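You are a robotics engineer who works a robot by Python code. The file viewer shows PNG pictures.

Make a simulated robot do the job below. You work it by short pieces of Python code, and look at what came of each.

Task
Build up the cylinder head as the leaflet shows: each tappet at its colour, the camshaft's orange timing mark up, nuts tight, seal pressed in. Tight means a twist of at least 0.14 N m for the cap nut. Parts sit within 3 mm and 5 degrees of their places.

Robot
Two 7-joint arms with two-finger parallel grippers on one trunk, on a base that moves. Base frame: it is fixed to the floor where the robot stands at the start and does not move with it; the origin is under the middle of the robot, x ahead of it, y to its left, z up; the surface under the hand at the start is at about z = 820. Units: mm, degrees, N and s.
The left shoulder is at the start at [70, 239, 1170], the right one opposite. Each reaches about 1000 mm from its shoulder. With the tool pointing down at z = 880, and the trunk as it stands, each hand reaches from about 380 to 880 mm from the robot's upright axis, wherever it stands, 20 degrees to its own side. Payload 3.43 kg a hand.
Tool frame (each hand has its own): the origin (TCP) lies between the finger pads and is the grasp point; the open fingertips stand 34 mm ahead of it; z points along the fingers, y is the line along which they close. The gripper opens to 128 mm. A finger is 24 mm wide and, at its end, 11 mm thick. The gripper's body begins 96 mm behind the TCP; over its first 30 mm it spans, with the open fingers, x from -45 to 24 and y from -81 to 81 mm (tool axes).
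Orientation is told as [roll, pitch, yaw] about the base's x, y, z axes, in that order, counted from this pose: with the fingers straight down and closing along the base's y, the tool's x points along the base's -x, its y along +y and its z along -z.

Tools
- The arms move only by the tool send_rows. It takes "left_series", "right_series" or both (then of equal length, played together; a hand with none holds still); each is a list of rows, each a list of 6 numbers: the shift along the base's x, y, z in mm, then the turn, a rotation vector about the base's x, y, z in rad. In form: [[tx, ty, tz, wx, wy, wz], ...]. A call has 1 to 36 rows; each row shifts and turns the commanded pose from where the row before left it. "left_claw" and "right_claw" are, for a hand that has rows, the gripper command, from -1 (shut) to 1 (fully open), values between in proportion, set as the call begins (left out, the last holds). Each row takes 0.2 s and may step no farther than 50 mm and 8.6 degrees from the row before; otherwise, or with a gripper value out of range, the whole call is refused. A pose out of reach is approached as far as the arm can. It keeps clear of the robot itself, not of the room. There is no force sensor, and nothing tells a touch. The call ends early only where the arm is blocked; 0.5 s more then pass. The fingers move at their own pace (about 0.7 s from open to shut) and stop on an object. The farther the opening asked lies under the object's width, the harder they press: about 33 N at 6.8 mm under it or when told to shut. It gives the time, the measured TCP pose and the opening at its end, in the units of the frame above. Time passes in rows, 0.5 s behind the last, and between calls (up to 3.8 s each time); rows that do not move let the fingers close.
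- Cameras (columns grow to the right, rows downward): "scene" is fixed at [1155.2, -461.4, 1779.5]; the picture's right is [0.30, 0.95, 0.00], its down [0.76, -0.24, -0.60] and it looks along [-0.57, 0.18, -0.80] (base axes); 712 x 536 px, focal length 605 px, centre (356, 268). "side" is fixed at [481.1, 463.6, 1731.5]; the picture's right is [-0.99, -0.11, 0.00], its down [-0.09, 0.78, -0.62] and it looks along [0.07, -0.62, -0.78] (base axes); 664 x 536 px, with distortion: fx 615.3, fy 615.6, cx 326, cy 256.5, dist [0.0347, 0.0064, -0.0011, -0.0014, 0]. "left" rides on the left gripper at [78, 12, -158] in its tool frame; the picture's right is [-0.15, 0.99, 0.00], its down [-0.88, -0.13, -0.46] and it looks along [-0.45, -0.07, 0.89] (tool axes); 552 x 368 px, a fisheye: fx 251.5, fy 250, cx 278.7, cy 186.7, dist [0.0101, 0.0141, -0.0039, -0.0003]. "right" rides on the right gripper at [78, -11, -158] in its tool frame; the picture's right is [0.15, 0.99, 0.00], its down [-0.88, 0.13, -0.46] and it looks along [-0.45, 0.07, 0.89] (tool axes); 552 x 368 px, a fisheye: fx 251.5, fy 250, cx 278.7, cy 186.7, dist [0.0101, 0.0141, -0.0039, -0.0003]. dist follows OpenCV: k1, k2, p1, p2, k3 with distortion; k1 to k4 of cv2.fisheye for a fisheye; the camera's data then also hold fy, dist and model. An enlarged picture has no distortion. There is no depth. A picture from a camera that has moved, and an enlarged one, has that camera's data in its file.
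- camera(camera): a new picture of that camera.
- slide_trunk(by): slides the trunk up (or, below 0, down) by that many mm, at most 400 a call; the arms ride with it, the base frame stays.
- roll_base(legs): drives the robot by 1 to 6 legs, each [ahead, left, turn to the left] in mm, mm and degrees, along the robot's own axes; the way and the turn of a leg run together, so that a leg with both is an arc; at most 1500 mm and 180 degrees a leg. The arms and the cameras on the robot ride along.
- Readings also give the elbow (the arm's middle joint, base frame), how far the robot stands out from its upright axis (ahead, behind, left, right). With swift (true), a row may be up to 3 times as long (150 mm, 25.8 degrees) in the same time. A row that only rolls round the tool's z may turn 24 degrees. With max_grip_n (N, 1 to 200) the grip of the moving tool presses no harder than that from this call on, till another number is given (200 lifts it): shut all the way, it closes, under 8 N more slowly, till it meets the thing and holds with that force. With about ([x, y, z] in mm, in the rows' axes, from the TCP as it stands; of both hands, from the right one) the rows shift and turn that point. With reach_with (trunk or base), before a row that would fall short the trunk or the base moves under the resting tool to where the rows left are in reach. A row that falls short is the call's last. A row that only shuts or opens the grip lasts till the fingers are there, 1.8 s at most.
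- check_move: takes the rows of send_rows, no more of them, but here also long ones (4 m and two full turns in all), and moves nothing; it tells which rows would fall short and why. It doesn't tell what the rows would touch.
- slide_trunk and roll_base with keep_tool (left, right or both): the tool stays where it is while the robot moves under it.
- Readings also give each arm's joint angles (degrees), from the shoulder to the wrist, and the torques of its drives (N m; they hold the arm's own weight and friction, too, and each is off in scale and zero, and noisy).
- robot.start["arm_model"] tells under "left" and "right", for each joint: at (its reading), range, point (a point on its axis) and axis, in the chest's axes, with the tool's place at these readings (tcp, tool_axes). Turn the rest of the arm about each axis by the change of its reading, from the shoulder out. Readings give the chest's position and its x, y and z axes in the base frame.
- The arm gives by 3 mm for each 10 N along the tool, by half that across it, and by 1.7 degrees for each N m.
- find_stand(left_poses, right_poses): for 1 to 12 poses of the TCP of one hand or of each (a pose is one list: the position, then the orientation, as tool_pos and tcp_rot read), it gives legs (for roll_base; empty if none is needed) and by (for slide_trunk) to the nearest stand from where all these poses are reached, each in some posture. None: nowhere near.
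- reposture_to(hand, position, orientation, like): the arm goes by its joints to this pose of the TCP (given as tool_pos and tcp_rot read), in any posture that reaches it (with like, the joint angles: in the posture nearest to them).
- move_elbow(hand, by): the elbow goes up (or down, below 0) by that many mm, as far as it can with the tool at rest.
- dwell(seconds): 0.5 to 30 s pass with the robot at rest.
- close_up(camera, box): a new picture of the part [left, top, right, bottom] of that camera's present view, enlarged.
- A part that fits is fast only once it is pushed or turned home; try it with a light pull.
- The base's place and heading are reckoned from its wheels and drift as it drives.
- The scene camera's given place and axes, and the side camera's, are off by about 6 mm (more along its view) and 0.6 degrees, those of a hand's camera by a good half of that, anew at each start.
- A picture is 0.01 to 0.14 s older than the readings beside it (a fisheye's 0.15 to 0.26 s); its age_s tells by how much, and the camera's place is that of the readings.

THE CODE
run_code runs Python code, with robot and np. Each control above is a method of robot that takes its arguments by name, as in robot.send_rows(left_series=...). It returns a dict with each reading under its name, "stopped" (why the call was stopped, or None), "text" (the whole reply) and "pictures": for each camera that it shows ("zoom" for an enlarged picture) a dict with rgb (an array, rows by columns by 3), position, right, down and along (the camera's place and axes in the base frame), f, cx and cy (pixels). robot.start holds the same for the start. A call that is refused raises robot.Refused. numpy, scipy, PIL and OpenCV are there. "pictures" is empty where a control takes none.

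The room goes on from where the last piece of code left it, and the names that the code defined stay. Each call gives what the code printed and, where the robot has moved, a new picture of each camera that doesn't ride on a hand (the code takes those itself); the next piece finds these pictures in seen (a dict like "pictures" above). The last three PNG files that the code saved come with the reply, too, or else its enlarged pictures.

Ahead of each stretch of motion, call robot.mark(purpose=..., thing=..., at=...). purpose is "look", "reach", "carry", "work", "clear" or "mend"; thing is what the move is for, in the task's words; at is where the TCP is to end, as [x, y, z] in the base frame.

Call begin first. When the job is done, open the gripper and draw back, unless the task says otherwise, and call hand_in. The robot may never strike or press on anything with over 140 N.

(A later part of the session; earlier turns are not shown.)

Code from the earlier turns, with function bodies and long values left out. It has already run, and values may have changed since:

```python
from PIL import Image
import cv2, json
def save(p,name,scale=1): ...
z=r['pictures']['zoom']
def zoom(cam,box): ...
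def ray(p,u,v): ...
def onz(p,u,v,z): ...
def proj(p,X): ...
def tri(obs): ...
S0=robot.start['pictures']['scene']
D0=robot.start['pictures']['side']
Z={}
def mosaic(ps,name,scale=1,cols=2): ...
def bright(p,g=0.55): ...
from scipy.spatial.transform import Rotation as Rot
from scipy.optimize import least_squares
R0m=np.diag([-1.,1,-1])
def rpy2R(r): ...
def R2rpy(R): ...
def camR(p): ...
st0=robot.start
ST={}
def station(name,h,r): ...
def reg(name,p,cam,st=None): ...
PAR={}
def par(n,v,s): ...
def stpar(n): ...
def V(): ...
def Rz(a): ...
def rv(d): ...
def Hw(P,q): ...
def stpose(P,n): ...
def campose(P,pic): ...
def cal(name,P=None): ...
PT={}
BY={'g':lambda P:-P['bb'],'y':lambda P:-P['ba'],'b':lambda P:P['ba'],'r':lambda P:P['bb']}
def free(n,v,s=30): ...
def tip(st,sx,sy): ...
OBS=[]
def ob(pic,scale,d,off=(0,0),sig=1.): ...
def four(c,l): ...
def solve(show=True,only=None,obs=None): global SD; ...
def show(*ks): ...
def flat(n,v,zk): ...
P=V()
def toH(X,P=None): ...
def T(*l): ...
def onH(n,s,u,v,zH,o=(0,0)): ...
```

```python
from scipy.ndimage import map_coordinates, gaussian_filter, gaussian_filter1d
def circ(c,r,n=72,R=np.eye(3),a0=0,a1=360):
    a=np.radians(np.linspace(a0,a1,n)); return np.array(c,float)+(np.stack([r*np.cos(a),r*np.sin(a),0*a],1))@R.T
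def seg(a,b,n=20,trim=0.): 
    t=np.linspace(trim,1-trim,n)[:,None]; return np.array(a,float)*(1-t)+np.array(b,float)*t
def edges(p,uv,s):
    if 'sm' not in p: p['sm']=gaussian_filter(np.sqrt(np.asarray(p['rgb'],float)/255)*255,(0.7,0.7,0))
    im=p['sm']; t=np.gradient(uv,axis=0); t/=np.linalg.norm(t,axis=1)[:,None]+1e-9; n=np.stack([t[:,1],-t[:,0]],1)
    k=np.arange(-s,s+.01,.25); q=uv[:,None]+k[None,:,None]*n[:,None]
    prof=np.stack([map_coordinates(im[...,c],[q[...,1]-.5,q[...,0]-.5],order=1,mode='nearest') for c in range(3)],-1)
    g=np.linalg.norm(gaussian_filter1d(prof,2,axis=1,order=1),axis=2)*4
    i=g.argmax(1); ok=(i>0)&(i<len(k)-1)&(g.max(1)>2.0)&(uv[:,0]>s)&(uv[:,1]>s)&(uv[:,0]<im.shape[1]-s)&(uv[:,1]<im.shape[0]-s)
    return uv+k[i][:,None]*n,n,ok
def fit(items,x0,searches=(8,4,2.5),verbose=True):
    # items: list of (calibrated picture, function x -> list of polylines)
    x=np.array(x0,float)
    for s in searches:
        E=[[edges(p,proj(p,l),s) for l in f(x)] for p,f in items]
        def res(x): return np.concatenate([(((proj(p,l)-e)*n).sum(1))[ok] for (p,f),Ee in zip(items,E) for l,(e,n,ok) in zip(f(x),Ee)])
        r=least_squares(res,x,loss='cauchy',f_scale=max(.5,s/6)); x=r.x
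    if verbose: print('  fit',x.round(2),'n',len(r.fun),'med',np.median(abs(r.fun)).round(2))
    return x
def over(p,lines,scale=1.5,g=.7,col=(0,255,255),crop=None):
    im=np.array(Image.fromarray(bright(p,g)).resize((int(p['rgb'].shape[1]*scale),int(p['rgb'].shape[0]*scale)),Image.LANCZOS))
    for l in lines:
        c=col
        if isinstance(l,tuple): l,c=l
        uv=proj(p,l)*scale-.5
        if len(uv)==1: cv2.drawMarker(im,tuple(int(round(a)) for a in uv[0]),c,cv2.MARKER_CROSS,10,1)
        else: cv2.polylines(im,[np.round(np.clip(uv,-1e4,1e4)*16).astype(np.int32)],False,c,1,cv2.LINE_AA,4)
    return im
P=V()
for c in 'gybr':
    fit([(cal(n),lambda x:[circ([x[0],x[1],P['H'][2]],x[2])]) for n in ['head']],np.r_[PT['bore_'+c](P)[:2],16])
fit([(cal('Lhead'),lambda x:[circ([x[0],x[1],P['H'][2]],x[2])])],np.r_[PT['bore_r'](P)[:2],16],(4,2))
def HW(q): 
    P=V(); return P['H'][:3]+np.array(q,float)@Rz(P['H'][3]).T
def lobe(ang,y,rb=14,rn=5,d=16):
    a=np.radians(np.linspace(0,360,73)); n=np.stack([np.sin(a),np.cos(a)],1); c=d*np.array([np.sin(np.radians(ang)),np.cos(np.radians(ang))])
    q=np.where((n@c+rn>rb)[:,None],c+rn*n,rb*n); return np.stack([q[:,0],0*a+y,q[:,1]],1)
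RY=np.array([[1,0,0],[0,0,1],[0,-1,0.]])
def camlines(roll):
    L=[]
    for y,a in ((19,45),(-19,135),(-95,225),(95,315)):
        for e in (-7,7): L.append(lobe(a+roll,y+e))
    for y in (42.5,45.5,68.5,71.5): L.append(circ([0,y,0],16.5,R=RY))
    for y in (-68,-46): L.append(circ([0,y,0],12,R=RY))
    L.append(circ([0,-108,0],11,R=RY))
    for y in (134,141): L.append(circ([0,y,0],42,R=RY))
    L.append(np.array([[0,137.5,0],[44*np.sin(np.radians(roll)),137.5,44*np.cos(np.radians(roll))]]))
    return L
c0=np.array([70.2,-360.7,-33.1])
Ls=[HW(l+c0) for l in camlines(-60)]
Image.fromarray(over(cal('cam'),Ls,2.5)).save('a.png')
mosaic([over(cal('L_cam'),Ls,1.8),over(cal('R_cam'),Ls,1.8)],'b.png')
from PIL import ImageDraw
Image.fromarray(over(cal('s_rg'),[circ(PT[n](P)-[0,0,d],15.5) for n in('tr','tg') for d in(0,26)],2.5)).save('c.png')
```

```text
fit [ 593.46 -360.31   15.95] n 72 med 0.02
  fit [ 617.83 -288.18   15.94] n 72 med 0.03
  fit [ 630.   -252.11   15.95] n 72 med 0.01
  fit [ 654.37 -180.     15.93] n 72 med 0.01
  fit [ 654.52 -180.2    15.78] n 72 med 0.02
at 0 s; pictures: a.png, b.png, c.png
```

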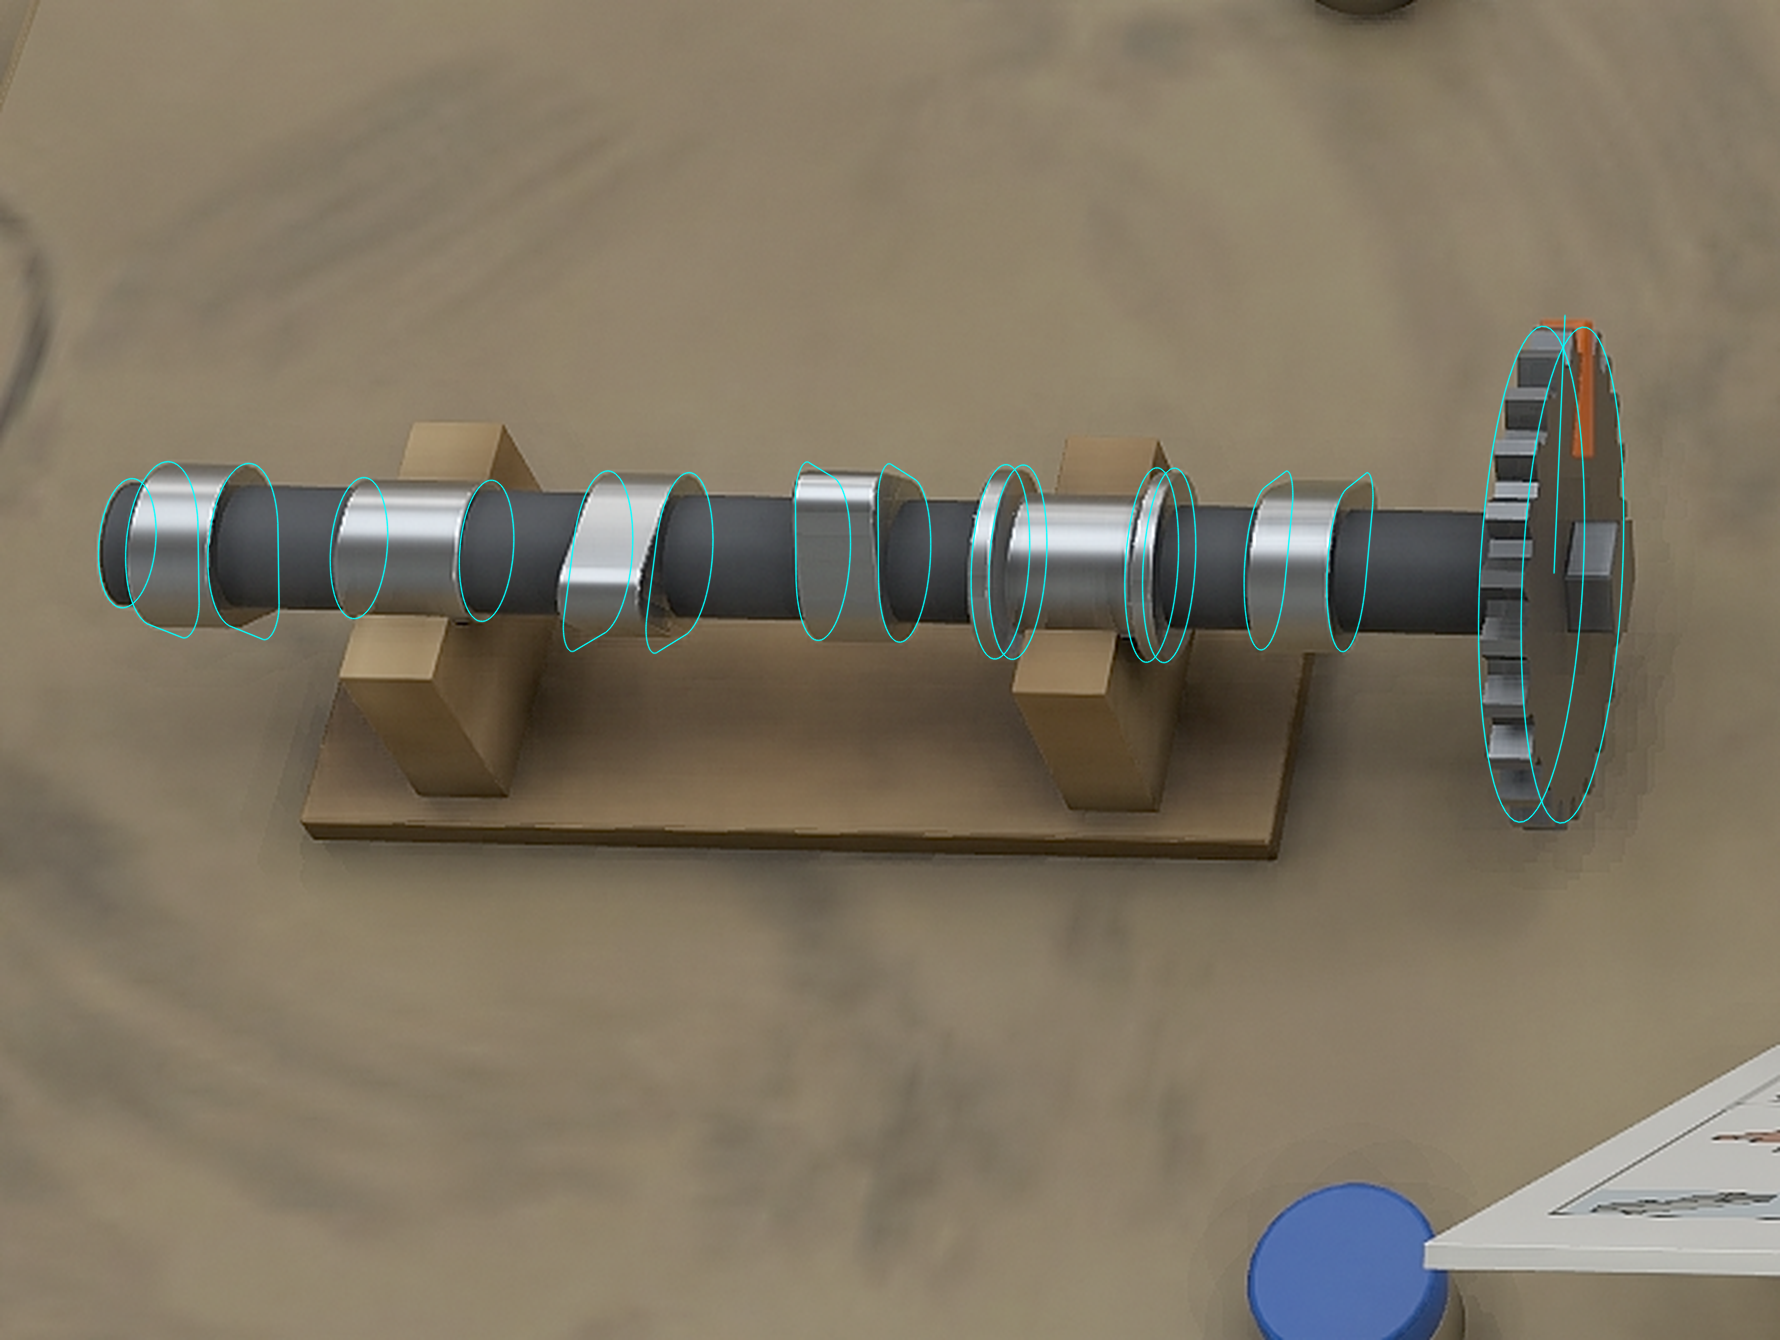

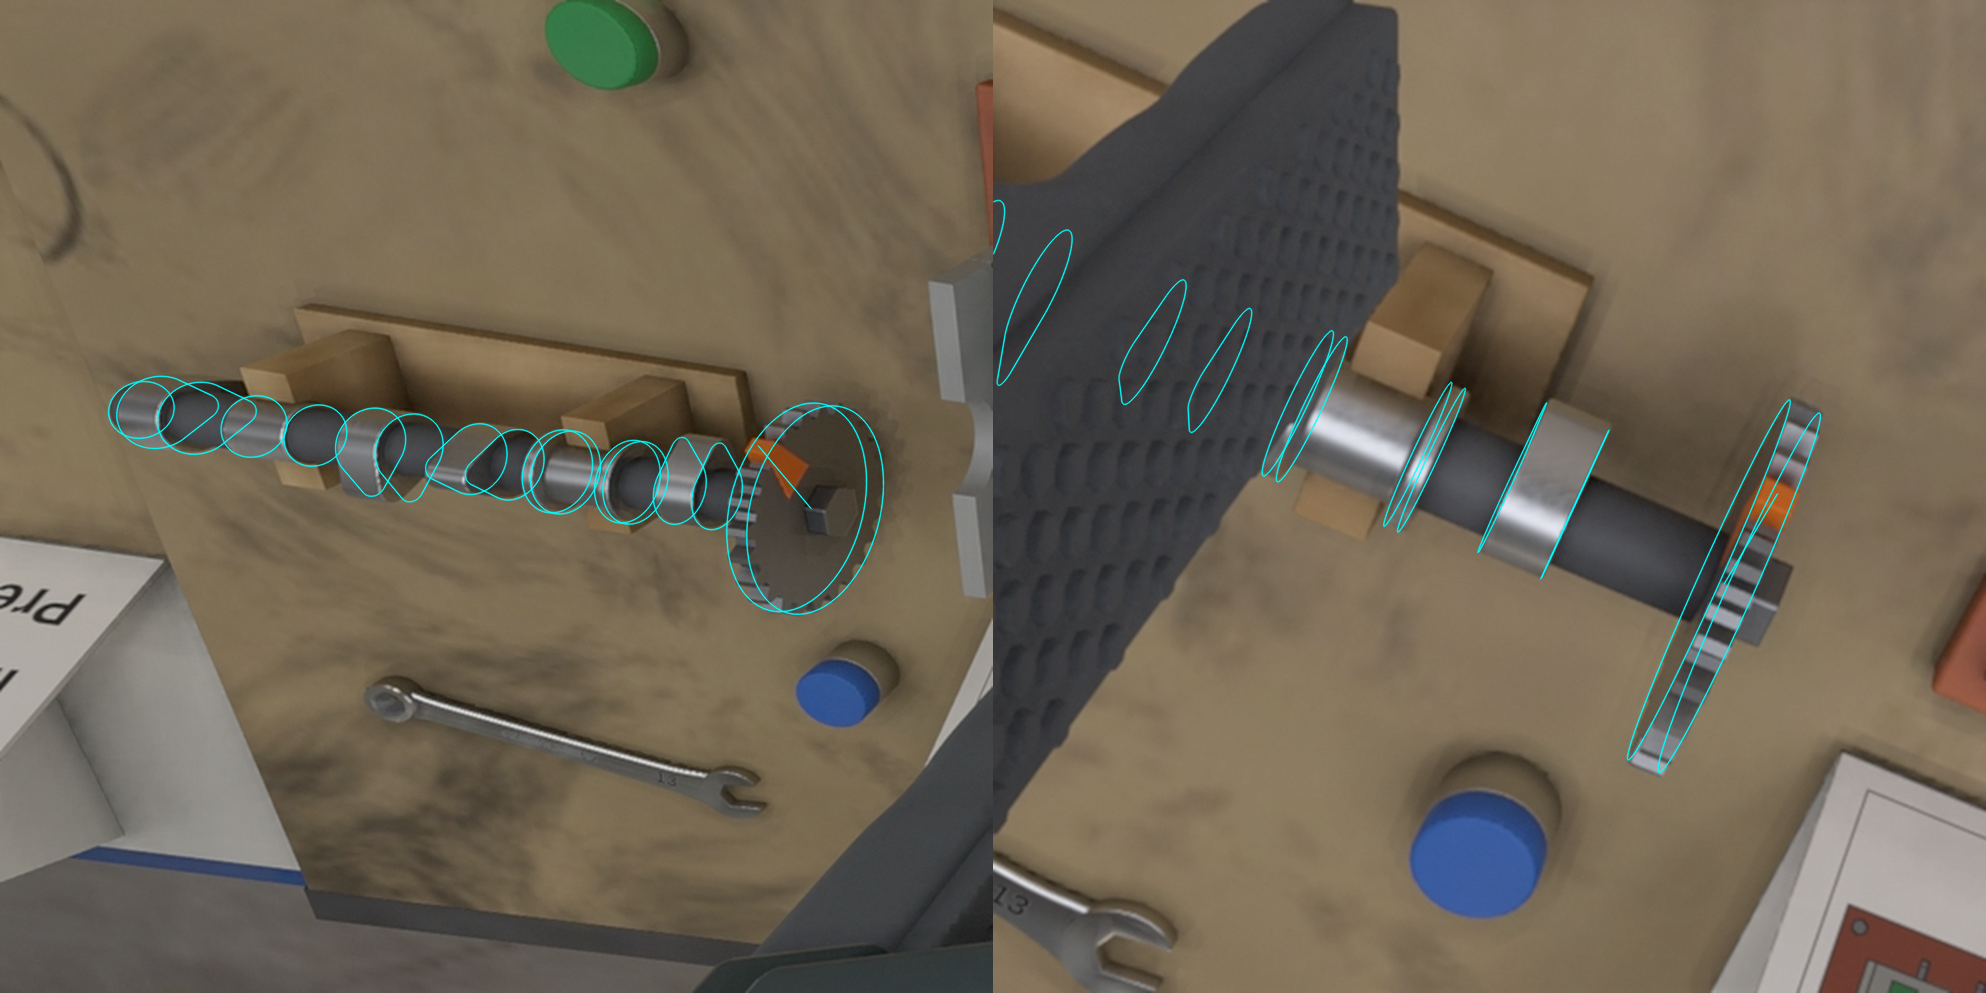

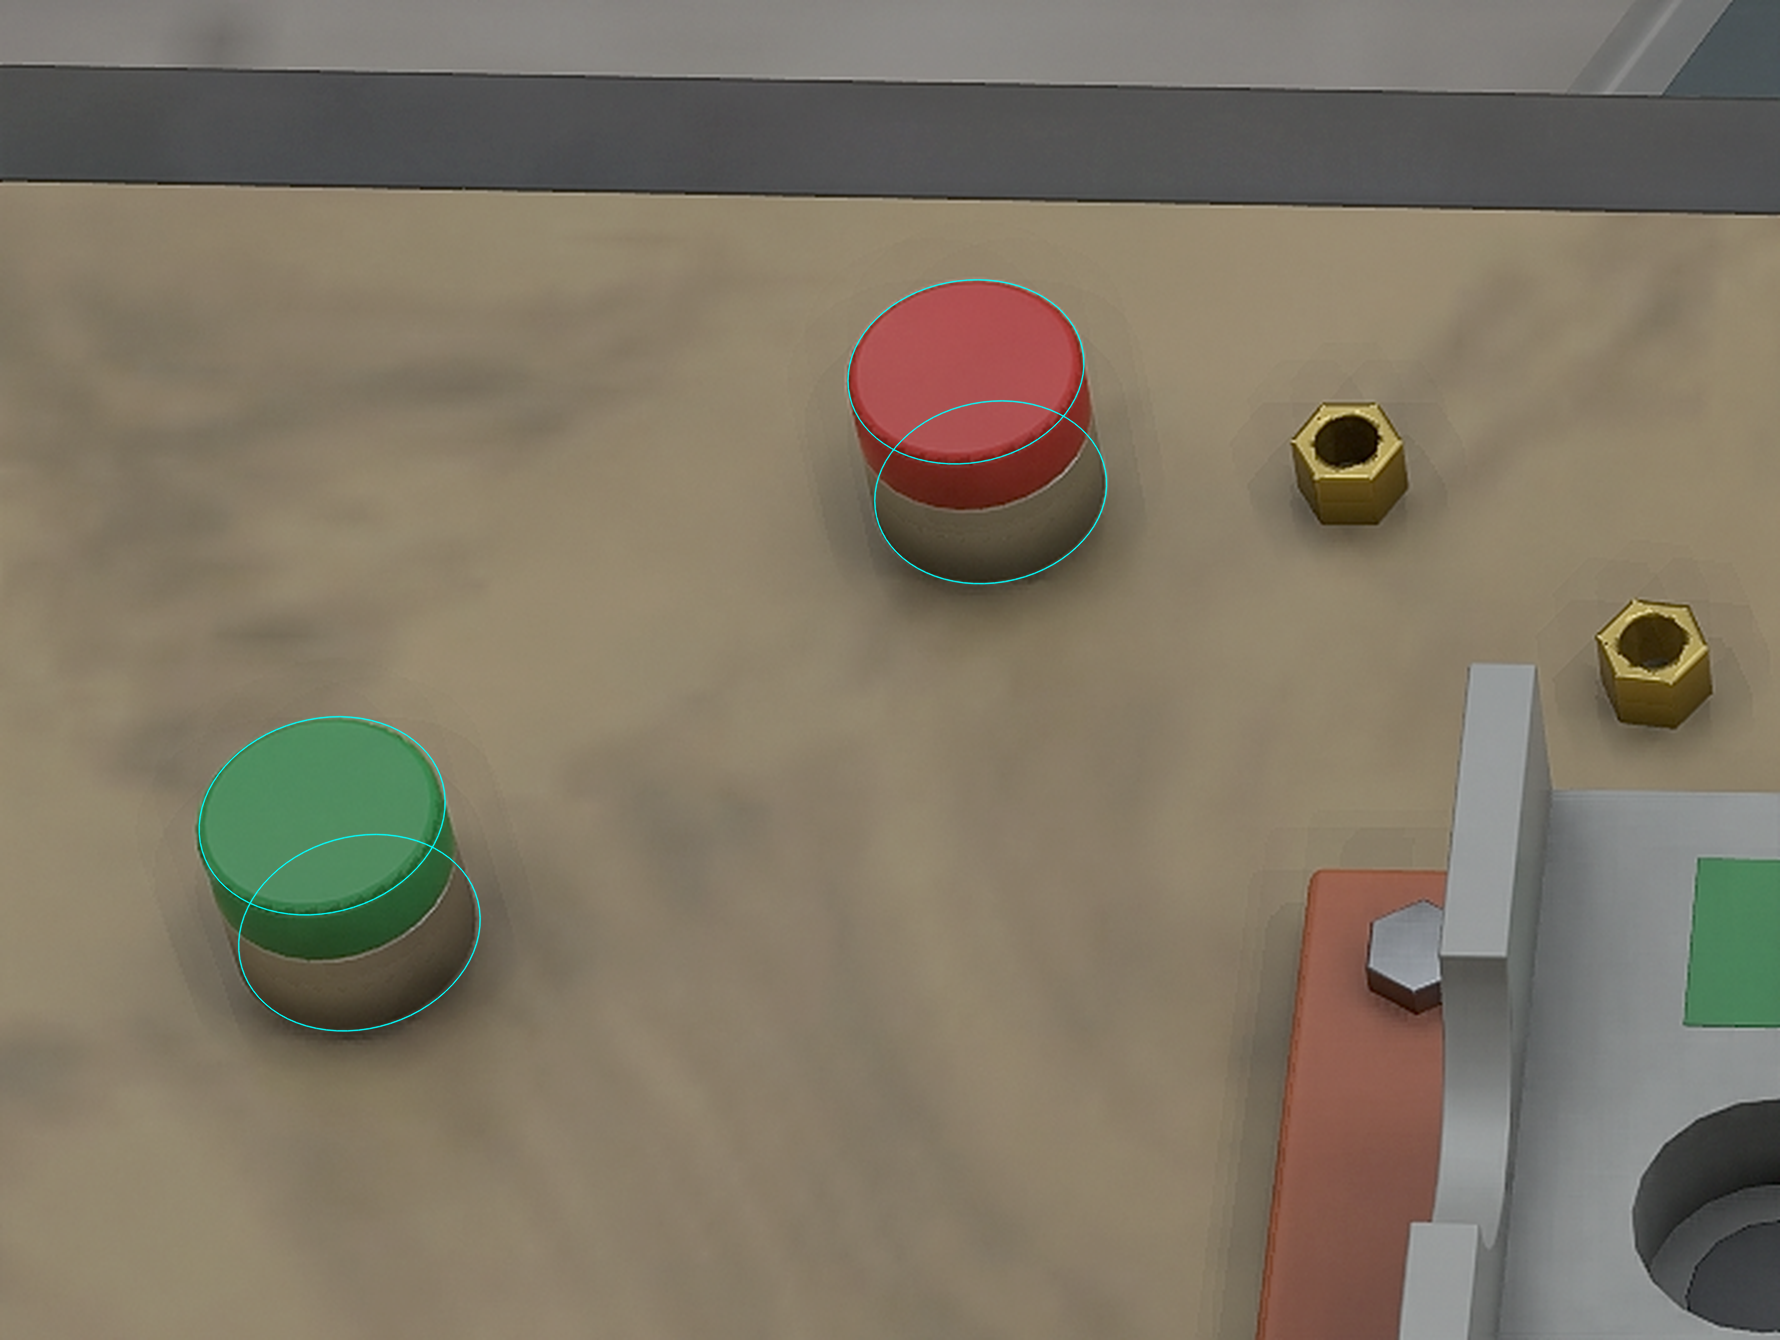

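```python
def edges(p,uv,s):
    if 'sm' not in p: p['sm']=gaussian_filter(np.sqrt(np.asarray(p['rgb'],float)/255)*255,(0.7,0.7,0))
    im=p['sm']; t=np.gradient(uv,axis=0); t/=np.linalg.norm(t,axis=1)[:,None]+1e-9; n=np.stack([t[:,1],-t[:,0]],1)
    k=np.arange(-s,s+.01,.25); q=uv[:,None]+k[None,:,None]*n[:,None]
    prof=np.stack([map_coordinates(im[...,c],[q[...,1]-.5,q[...,0]-.5],order=1,mode='nearest') for c in range(3)],-1)
    g=np.linalg.norm(gaussian_filter1d(prof,2,axis=1,order=1,mode='nearest'),axis=2)*4
    i=g.argmax(1); ok=(i>0)&(i<len(k)-1)&(g.max(1)>2.0)&(uv[:,0]>s)&(uv[:,1]>s)&(uv[:,0]<im.shape[1]-s)&(uv[:,1]<im.shape[0]-s)
    j=np.clip(i,1,len(k)-2); a=np.arange(len(j)); den=g[a,j-1]-2*g[a,j]+g[a,j+1]
    d=np.clip(.5*(g[a,j-1]-g[a,j+1])/np.where(abs(den)<1e-9,-1e-9,den),-1,1)*.25
    return uv+(k[i]+d)[:,None]*n,n,ok
def HR(yaw,tilt=0,tiltx=0):
    # tool orientation: yaw in the head's frame; tilt>0 leans the wrist away from the robot; tiltx>0 leans it to +Y
    return Rz(V()['H'][3])@rv([0,tilt,0])@rv([-tiltx,0,0])@Rz(yaw)@R0m
def pose(q,yaw,tilt=0): return [*HW(q).round(1).tolist(),*R2rpy(HR(yaw,tilt)).round(1).tolist()]
lp=[pose([168,432,-33],90),pose([213,288,-48],180),pose([-186,190,-48],90),pose([0,-129,52],180),pose([-164,280,-42],140),pose([28,57,90],90)]
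rp=[pose([186,-245,-33],-75),pose([-168,-216,-33],-90),pose([-170,-167,-48],-90),pose([70,-342,-10],-90,-30),pose([0,19,50],-90,30),pose([0,95,36],-90)]
r=robot.find_stand(left_poses=lp,right_poses=rp); print(r['text'])
print(HW([-572,57,0]))
AM=robot.start['arm_model']
def fk(h,q):
    m=AM[h]; R=np.eye(3); t=np.zeros(3); pts=[]
    for a,p,q0,qi in zip(m['axis'],m['point'],m['at'],q):
        a=np.array(a)/np.linalg.norm(a); p=np.array(p); pts.append(R@p+t)
        Ri=rv(a*(qi-q0)); t=t+R@(p-Ri@p); R=R@Ri
    return R@np.array(m['tcp'])+t, R@np.array(m['tool_axes']).T, pts
def ik(h,p,R,q0,chest):
    cp,cR=chest; p=cR.T@(p-cp); R=cR.T@R; rg=np.array(AM[h]['range'])
    def res(q):
        a,b,_=fk(h,q); return np.r_[a-p,200*Rot.from_matrix(b@R.T).as_rotvec(),.01*(q-q0)]
    r=least_squares(res,np.clip(q0,rg[:,0]+1,rg[:,1]-1),bounds=(rg[:,0],rg[:,1])); return r.x.round(0),np.linalg.norm(r.fun[:6]).round(1)
ch=(np.r_[HW([-568,57,0])[:2],1170],Rz(V()['H'][3]))
for h,l in (('left',lp),('right',rp)):
    for x in l: print(h,toH(x[:3]).round(0),*ik(h,np.array(x[:3]),rpy2R(x[3:]),np.array(AM[h]['at'][:6]+[0.]),ch))
```

```text
legs: [[225.0, -150.0, 0.0], [0.0, 0.0, -15.0]]
by: 200.0
[ 99.95230075 -33.33016706 903.21092964]
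left [168. 432. -33.] [ 83.  39. -86.  64. -95.  87. -65.] 0.0
left [213. 288. -48.] [ 82.  22. -86.  51. -97.  87.  30.] 0.0
left [-186.  190.  -48.] [  73.   36.  -87.  138. -104.   96.   11.] 0.0
left [  -0. -129.   52.] [ 89.  -9. -85.  72. -93.  95.  81.] 0.0
left [-164.  280.  -42.] [  71.   51.  -82.  138. -103.   94.   45.] 0.0
left [28. 57. 90.] [ 90.  14. -81.  91. -90.  99. -13.] 0.0
right [ 186. -245.  -33.] [-66. 147.  36.  82. -61.  45. -74.] 58.3
right [-168. -216.  -33.] [-58. 134.  34. 139. -99.  53.  -6.] 0.0
right [-170. -167.  -48.] [ -64.  141.   39.  139. -102.   53.    5.] 0.0
right [  70. -342.  -10.] [ -58.  126.   31.  112. -118.   38.  -19.] 0.0
right [-0. 19. 50.] [-66. 147.  59. 105. -49.  60. -33.] 115.7
right [-0. 95. 36.] [-66. 147.  62. 119. -82.  44. -10.] 132.2
at 0 s; pictures: scene, side
```

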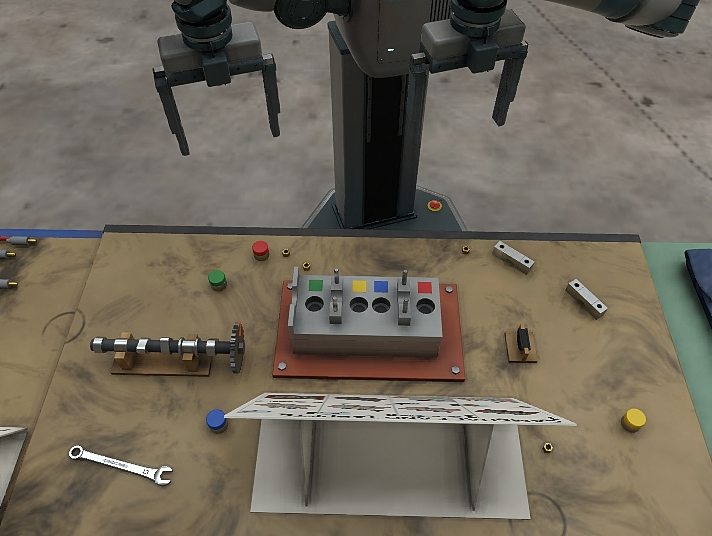

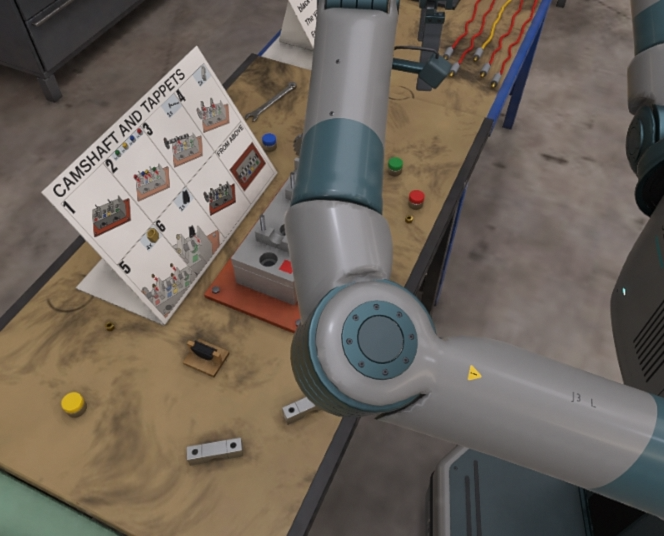

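```python
def virt(x,X0,Y0,dz=0):
    q=toH(x[:3]); R=Rz(-V()['H'][3])@rpy2R(x[3:]); return [q[0]-X0,q[1]-Y0,x[2]-dz,*R2rpy(R).tolist()]
for X0,Y0,dz in ((-572,57,0),(-550,40,80)):
    print(X0,Y0,dz)
    for h,l in (('left',lp),('right',rp)):
        for x in l:
            r=robot.find_stand(**{h+'_poses':[[float(a) for a in virt(x,X0,Y0,dz)]]}); print(' ',h,toH(x[:3]).round(0),r['text'].replace('\n',' '))
for seed in ([85,30,85,80,95,90,0],[85,30,-85,80,-95,90,0],[85,30,85,80,-95,90,0],[85,30,-85,80,95,90,0]):
    x=rp[0]; print(seed,ik('right',np.array(x[:3]),rpy2R(x[3:]),np.array(seed,float),ch))
```

```text
-572 57 0
  left [168. 432. -33.] legs: [[75.0, 0.0, 0.0]] by: 0.0
  left [213. 288. -48.] legs: [[150.0, 0.0, 0.0]] by: 0.0
  left [-186.  190.  -48.] legs: [] by: 0.0
  left [  -0. -129.   52.] legs: [[0.0, -75.0, 0.0]] by: 0.0
  left [-164.  280.  -42.] legs: [] by: 0.0
  left [28. 57. 90.] legs: [] by: 0.0
  right [ 186. -245.  -33.] legs: [[75.0, 0.0, 0.0]] by: 0.0
  right [-168. -216.  -33.] legs: [] by: 0.0
  right [-170. -167.  -48.] legs: [] by: 0.0
  right [  70. -342.  -10.] legs: [] by: 0.0
  right [-0. 19. 50.] legs: [[75.0, 0.0, 0.0]] by: 0.0
  right [-0. 95. 36.] legs: [] by: 100.0
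-550 40 80
  left [168. 432. -33.] legs: [[75.0, 0.0, 0.0]] by: 0.0
  left [213. 288. -48.] legs: [[150.0, 0.0, 0.0]] by: 0.0
  left [-186.  190.  -48.] legs: [] by: 0.0
  left [  -0. -129.   52.] legs: [[75.0, 0.0, 0.0]] by: 0.0
  left [-164.  280.  -42.] legs: [] by: 0.0
  left [28. 57. 90.] legs: [] by: 0.0
  right [ 186. -245.  -33.] legs: [[75.0, 0.0, 0.0]] by: 0.0
  right [-168. -216.  -33.] legs: [] by: 0.0
  right [-170. -167.  -48.] legs: [] by: 0.0
  right [  70. -342.  -10.] legs: [] by: 0.0
  right [-0. 19. 50.] legs: [[75.0, 0.0, 0.0]] by: 0.0
  right [-0. 95. 36.] legs: [] by: 0.0
[85, 30, 85, 80, 95, 90, 0] (array([112., -16., 144.,  90.,  90.,  40., 172.]), np.float64(85.5))
[85, 30, -85, 80, -95, 90, 0] (array([ 83.,  32., -87.,  61., -95.,  87., -76.]), np.float64(0.0))
[85, 30, 85, 80, -95, 90, 0] (array([  61.,   19.,  -28.,   61., -143.,  113.,  -90.]), np.float64(0.0))
[85, 30, -85, 80, 95, 90, 0] (array([ 106.,   22., -143.,   61.,  131.,  -60.,   95.]), np.float64(0.0))
at 0 s; pictures: scene, side
```

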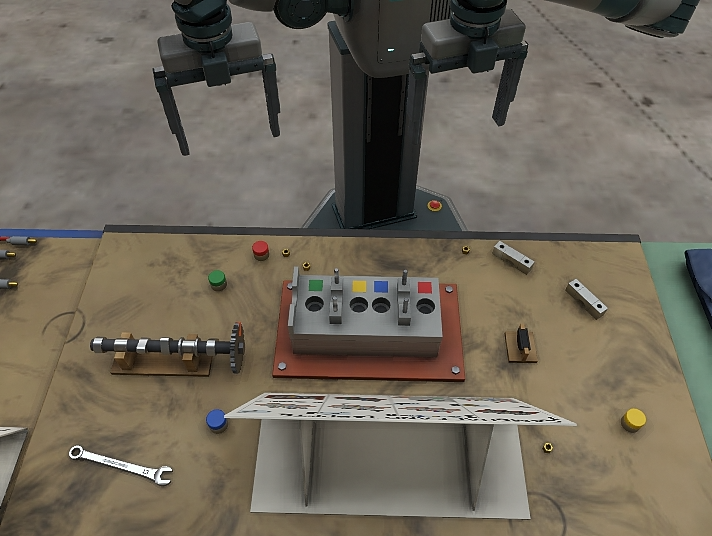

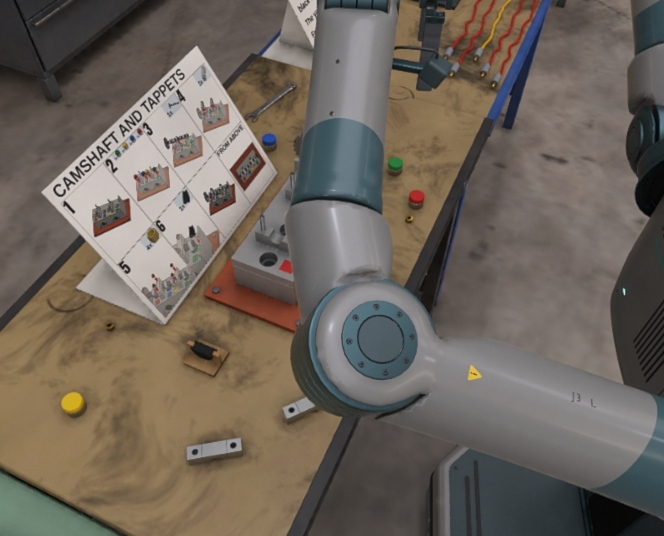

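```python
def longrow(p0,R0_,p1,R1): return [*map(float,np.array(p1)-p0),*map(float,Rot.from_matrix(R1@R0_.T).as_rotvec())]
for X0,Y0,dz in ((-555,45,0),(-555,45,70)):
  print(X0,Y0,dz)
  for x in lp:
    v=virt(x,X0,Y0,dz); p0=np.array(st0['left_tool_pos']); Rm=HR(90); Rm=Rz(-V()['H'][3])@Rm
    rows=[longrow(p0,R0m,[550,200,1050],Rm),longrow(np.array([550,200,1050]),Rm,v[:3],rpy2R(v[3:]))]
    r=robot.check_move(left_series=rows); print(' ',toH(x[:3]).round(0),r['text'].replace('\n',' '))
ch=(np.r_[HW([-551,45,0])[:2],1240],Rz(V()['H'][3]))
for h,l in (('left',lp),('right',rp)):
    for x in l: print(h,toH(x[:3]).round(0),*ik(h,np.array(x[:3]),rpy2R(x[3:]),np.array([85,30,-85,80,-95,90,0.]),ch))
```

```text
-555 45 0
  [168. 432. -33.] every row is in reach
  [213. 288. -48.] every row is in reach
  [-186.  190.  -48.] every row is in reach
  [  -0. -129.   52.] every row is in reach
  [-164.  280.  -42.] every row is in reach
  [28. 57. 90.] every row is in reach
-555 45 70
  [168. 432. -33.] every row is in reach
  [213. 288. -48.] every row is in reach
  [-186.  190.  -48.] every row is in reach
  [  -0. -129.   52.] every row is in reach
  [-164.  280.  -42.] every row is in reach
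  [28. 57. 90.] every row is in reach
left [168. 432. -33.] [ 77.  41. -88.  65. -96.  80. -65.] 0.0
left [213. 288. -48.] [ 76.  24. -86.  54. -99.  81.  30.] 0.0
left [-186.  190.  -48.] [  69.   38.  -97.  138. -115.   89.   11.] 0.0
left [  -0. -129.   52.] [  81.   -7.  -85.   77. -100.   94.   84.] 0.0
left [-164.  280.  -42.] [  66.   53.  -90.  137. -114.   88.   44.] 0.0
left [28. 57. 90.] [ 86.  17. -87.  97. -93.  93. -11.] 0.0
right [ 186. -245.  -33.] [ 78.  32. -89.  64. -97.  81. -73.] 0.0
right [-168. -216.  -33.] [  72.   58.  -96.  138. -112.   83.   -9.] 0.0
right [-170. -167.  -48.] [  70.   50.  -97.  137. -115.   85.   -1.] 0.0
right [  70. -342.  -10.] [  75.   65.  -94.  113. -129.   58.  -30.] 0.0
right [-0. 19. 50.] [ 78.  14. -82.  76. -75. 105. -24.] 0.0
right [-0. 95. 36.] [ 82.  10. -90.  95. -98.  90.  -5.] 0.0
at 0 s; pictures: scene, side
```

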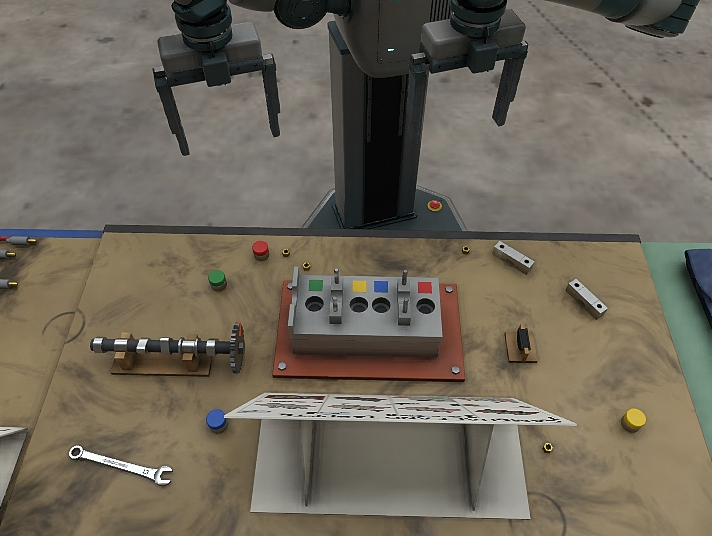

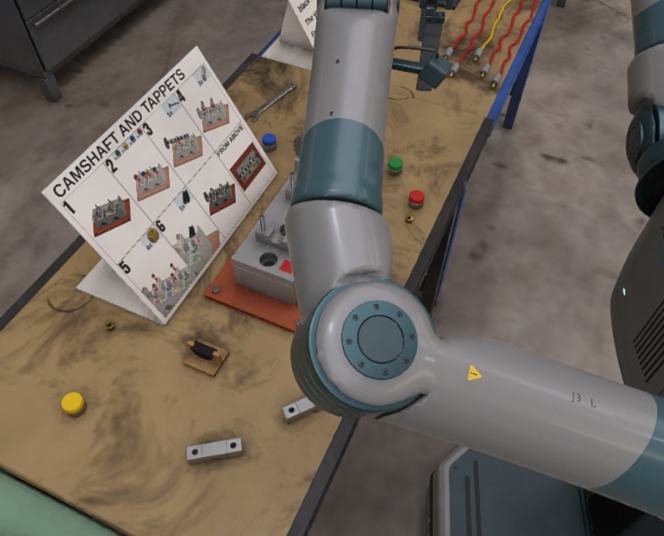

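```python
robot.mark(purpose="reach",thing="tappets",at=[480,-540,1172])
r=robot.roll_base(legs=[[103,-34,-18.6]]); print(r['text']); last=r
```

```text
t: 1.9
left_tool_pos: [550.2, -311.3, 1187.3]
left_tcp_rot: [0.2, 0.2, -18.6]
left_width: 128.1
left_joint angles: [106.4, 0.8, -70.6, 85.3, -74.2, 110.1, -89.9]
left_joint torques: [24.32, 3.97, 9.78, -1.8, 0.22, 0.26, 0.07]
left_elbow: [619.8, -1.4, 1302.2]
right_tool_pos: [353.9, -597.8, 1172.7]
right_tcp_rot: [0.1, 0.2, -18.7]
right_width: 127.8
right_joint angles: [-6.0, 120.1, 24.2, 116.9, -55.9, 90.2, -144.9]
right_joint torques: [10.85, 18.93, 8.39, -3.74, 0.23, 0.03, -0.03]
right_elbow: [20.7, -662.2, 1392.5]
trunk travel left (down, up): [-650.0, 290.0]
robot x, y, heading: [98.0, -47.9, -18.6]
stands out: [579.0, 299.0, 304.0, 695.0]
chest position: [100.2, -56.1, 1169.8]
chest axes: [[0.9474, -0.32, -0.004], [0.32, 0.9474, 0.0028], [0.0029, -0.0039, 1.0]]
at 2 s; pictures: scene, side
```

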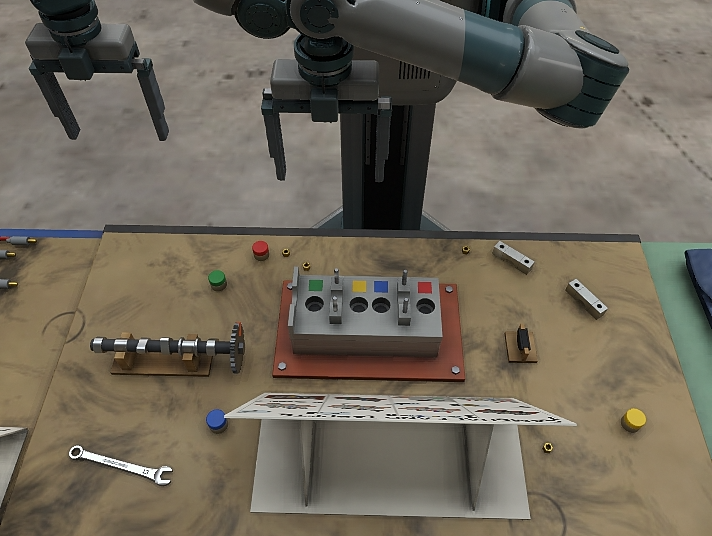

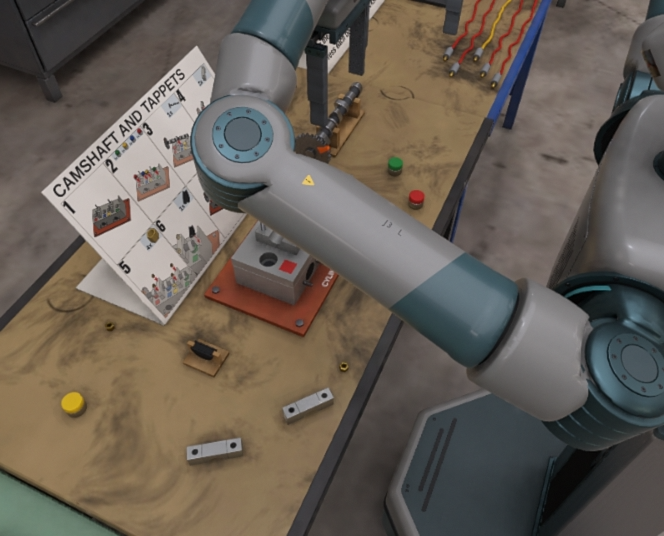

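```python
FULL={'scene':S0,'side':D0}; CUR={}; NST=[1]; NP=[0]
def newst(h,r=None):
    r=r or last; n=h[0].upper()+str(NST[0]); NST[0]+=1; station(n,h,r); stpar(n); CUR[h]=n
    FULL[h]=robot.camera(camera=h)['pictures'][h]; reg(n+'_full',FULL[h],h,n); return n
def look(cam,X,w=None,name=None):
    pic=dict(p=FULL[cam],cam=cam,st=CUR.get(cam)); o,R=campose(V(),pic); q=dict(FULL[cam]); q.update(position=o,right=R[:,0],down=R[:,1],along=R[:,2])
    u,v=proj(q,X)[0]; Hh,Ww=FULL[cam]['rgb'].shape[:2]
    w=w or Ww/6+.5; h=w if cam in('left','right') else w*Hh/Ww
    u=np.clip(u,w/2,Ww-w/2); v=np.clip(v,h/2,Hh-h/2)
    p=zoom(cam,np.round([u-w/2,v-h/2,u+w/2,v+h/2])); NP[0]+=1; name=name or '%s%d'%(cam[:2],NP[0]); reg(name,p,cam,CUR.get(cam)); return name
for h in('left','right'):
    n=newst(h); Rt=ST[n]['R']; print(n,(Rt.T@camR(FULL[h])).T.round(4),(Rt.T@(FULL[h]['position']-ST[n]['p'])).round(2))
def hexa(c,af,ang): 
    q=circ(c,af/np.sqrt(3),7,Rz(ang+30)); return [seg(q[i],q[i+1],10,.12) for i in range(6)]
def outline(n,P):
    c=PT[n](P)
    if n.startswith('bore'): return [circ(c,15.95)]
    if n.startswith('sq_'):
        q=[PT['patch_%s%d'%(n[-1],i)](P) for i in range(4)]; return [seg(q[i],q[(i+1)%4],16,.1) for i in range(4)]
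    if n.startswith('stud'): return [circ(c,3.3,36)]
    if n[0]=='c': return [circ(c,4.85,36)]
    if n[0]=='n': return [circ(c,4.2,36)]
    if n[0]=='t': return [circ(c-[0,0,.6],15.4)]
for c in 'gybr': PT['sq_'+c]=lambda P,c=c:Hw(P,[P['px'],BY[c](P),.2])
def auto(pn,names,searches=(8,4,2),add=True,minfrac=.6):
    P=V(); p=cal(pn,P); got=[]
    for n in names:
        uv0=[proj(p,l) for l in outline(n,P)]; d=np.zeros(2); c=proj(p,PT[n](P))[0]
        if not(0<c[0]<p['rgb'].shape[1] and 0<c[1]<p['rgb'].shape[0]): continue
        size=np.ptp(np.concatenate(uv0),axis=0).min()
        for s in searches:
            s=max(1.5,min(s,size/3))
            E=[edges(p,u+d,s) for u in uv0]; U=np.concatenate(uv0); e,nn,ok=[np.concatenate([x[i] for x in E]) for i in range(3)]
            if ok.sum()<10: break
            r=least_squares(lambda d:((U+d-e)*nn).sum(1)[ok],d,loss='cauchy',f_scale=max(.4,s/6)); d=r.x
        else:
            fr=(abs(r.fun)<max(.6,size/80)).sum()/len(U)
            got.append('%s(%.1f,%.1f|%.2f)%s'%(n,*d,fr,'' if fr>=minfrac else '!'))
            if add and fr>=minfrac: OBS.append((pn,n,*(c+d),.5*max(1,size/100)))
    print(pn,' '.join(got))
HEADF=['bore_'+c for c in 'gybr']+['sq_'+c for c in 'gybr']
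def allines(names): 
    P=V(); return [l for n in names for l in outline(n,P)]
STUDS=['stud_'+a+b for a in 'gr' for b in 'nf']
OTH=['tr','tg','tb','ty','n1','n2','n3','n4','c1a','c1b','c2a','c2b']
a=look('left',HW([-20,0,0]),170); b=look('right',HW([-130,-220,-60]),140); c=look('right',HW([-10,-30,0]),110); d=look('side',HW([-100,200,-60]),200)
L=allines(HEADF+STUDS+OTH); print(a,b,c,d)
mosaic([over(cal(k),L,1.6) for k in (a,b,c,d)],'a.png')
```

```text
L1 [[-1.472e-01  9.891e-01 -1.000e-04]
 [-8.804e-01 -1.311e-01 -4.557e-01]
 [-4.508e-01 -6.700e-02  8.901e-01]] [  76.16   11.09 -158.3 ]
R2 [[ 0.147   0.9891 -0.0021]
 [-0.8797  0.1298 -0.4574]
 [-0.4522  0.0691  0.8892]] [  78.35  -11.28 -157.45]
le1 ri2 ri3 si4
at 2 s; pictures: none, as the robot has not moved
```

```python
import os; print(os.getcwd(),os.listdir('.'))
print(mosaic([over(cal(k),L,1.6) for k in ('le1','ri2','ri3','si4')],'o1.png'))
```

```text
/workdir/runs/start0 ['now.json', '.link', '.new', 'a.png', '.mark', 'c.png', '.shown', 'printed.txt', 'pics', 'b.png']
(1062, 883)
at 2 s; pictures: none, as the robot has not moved
```

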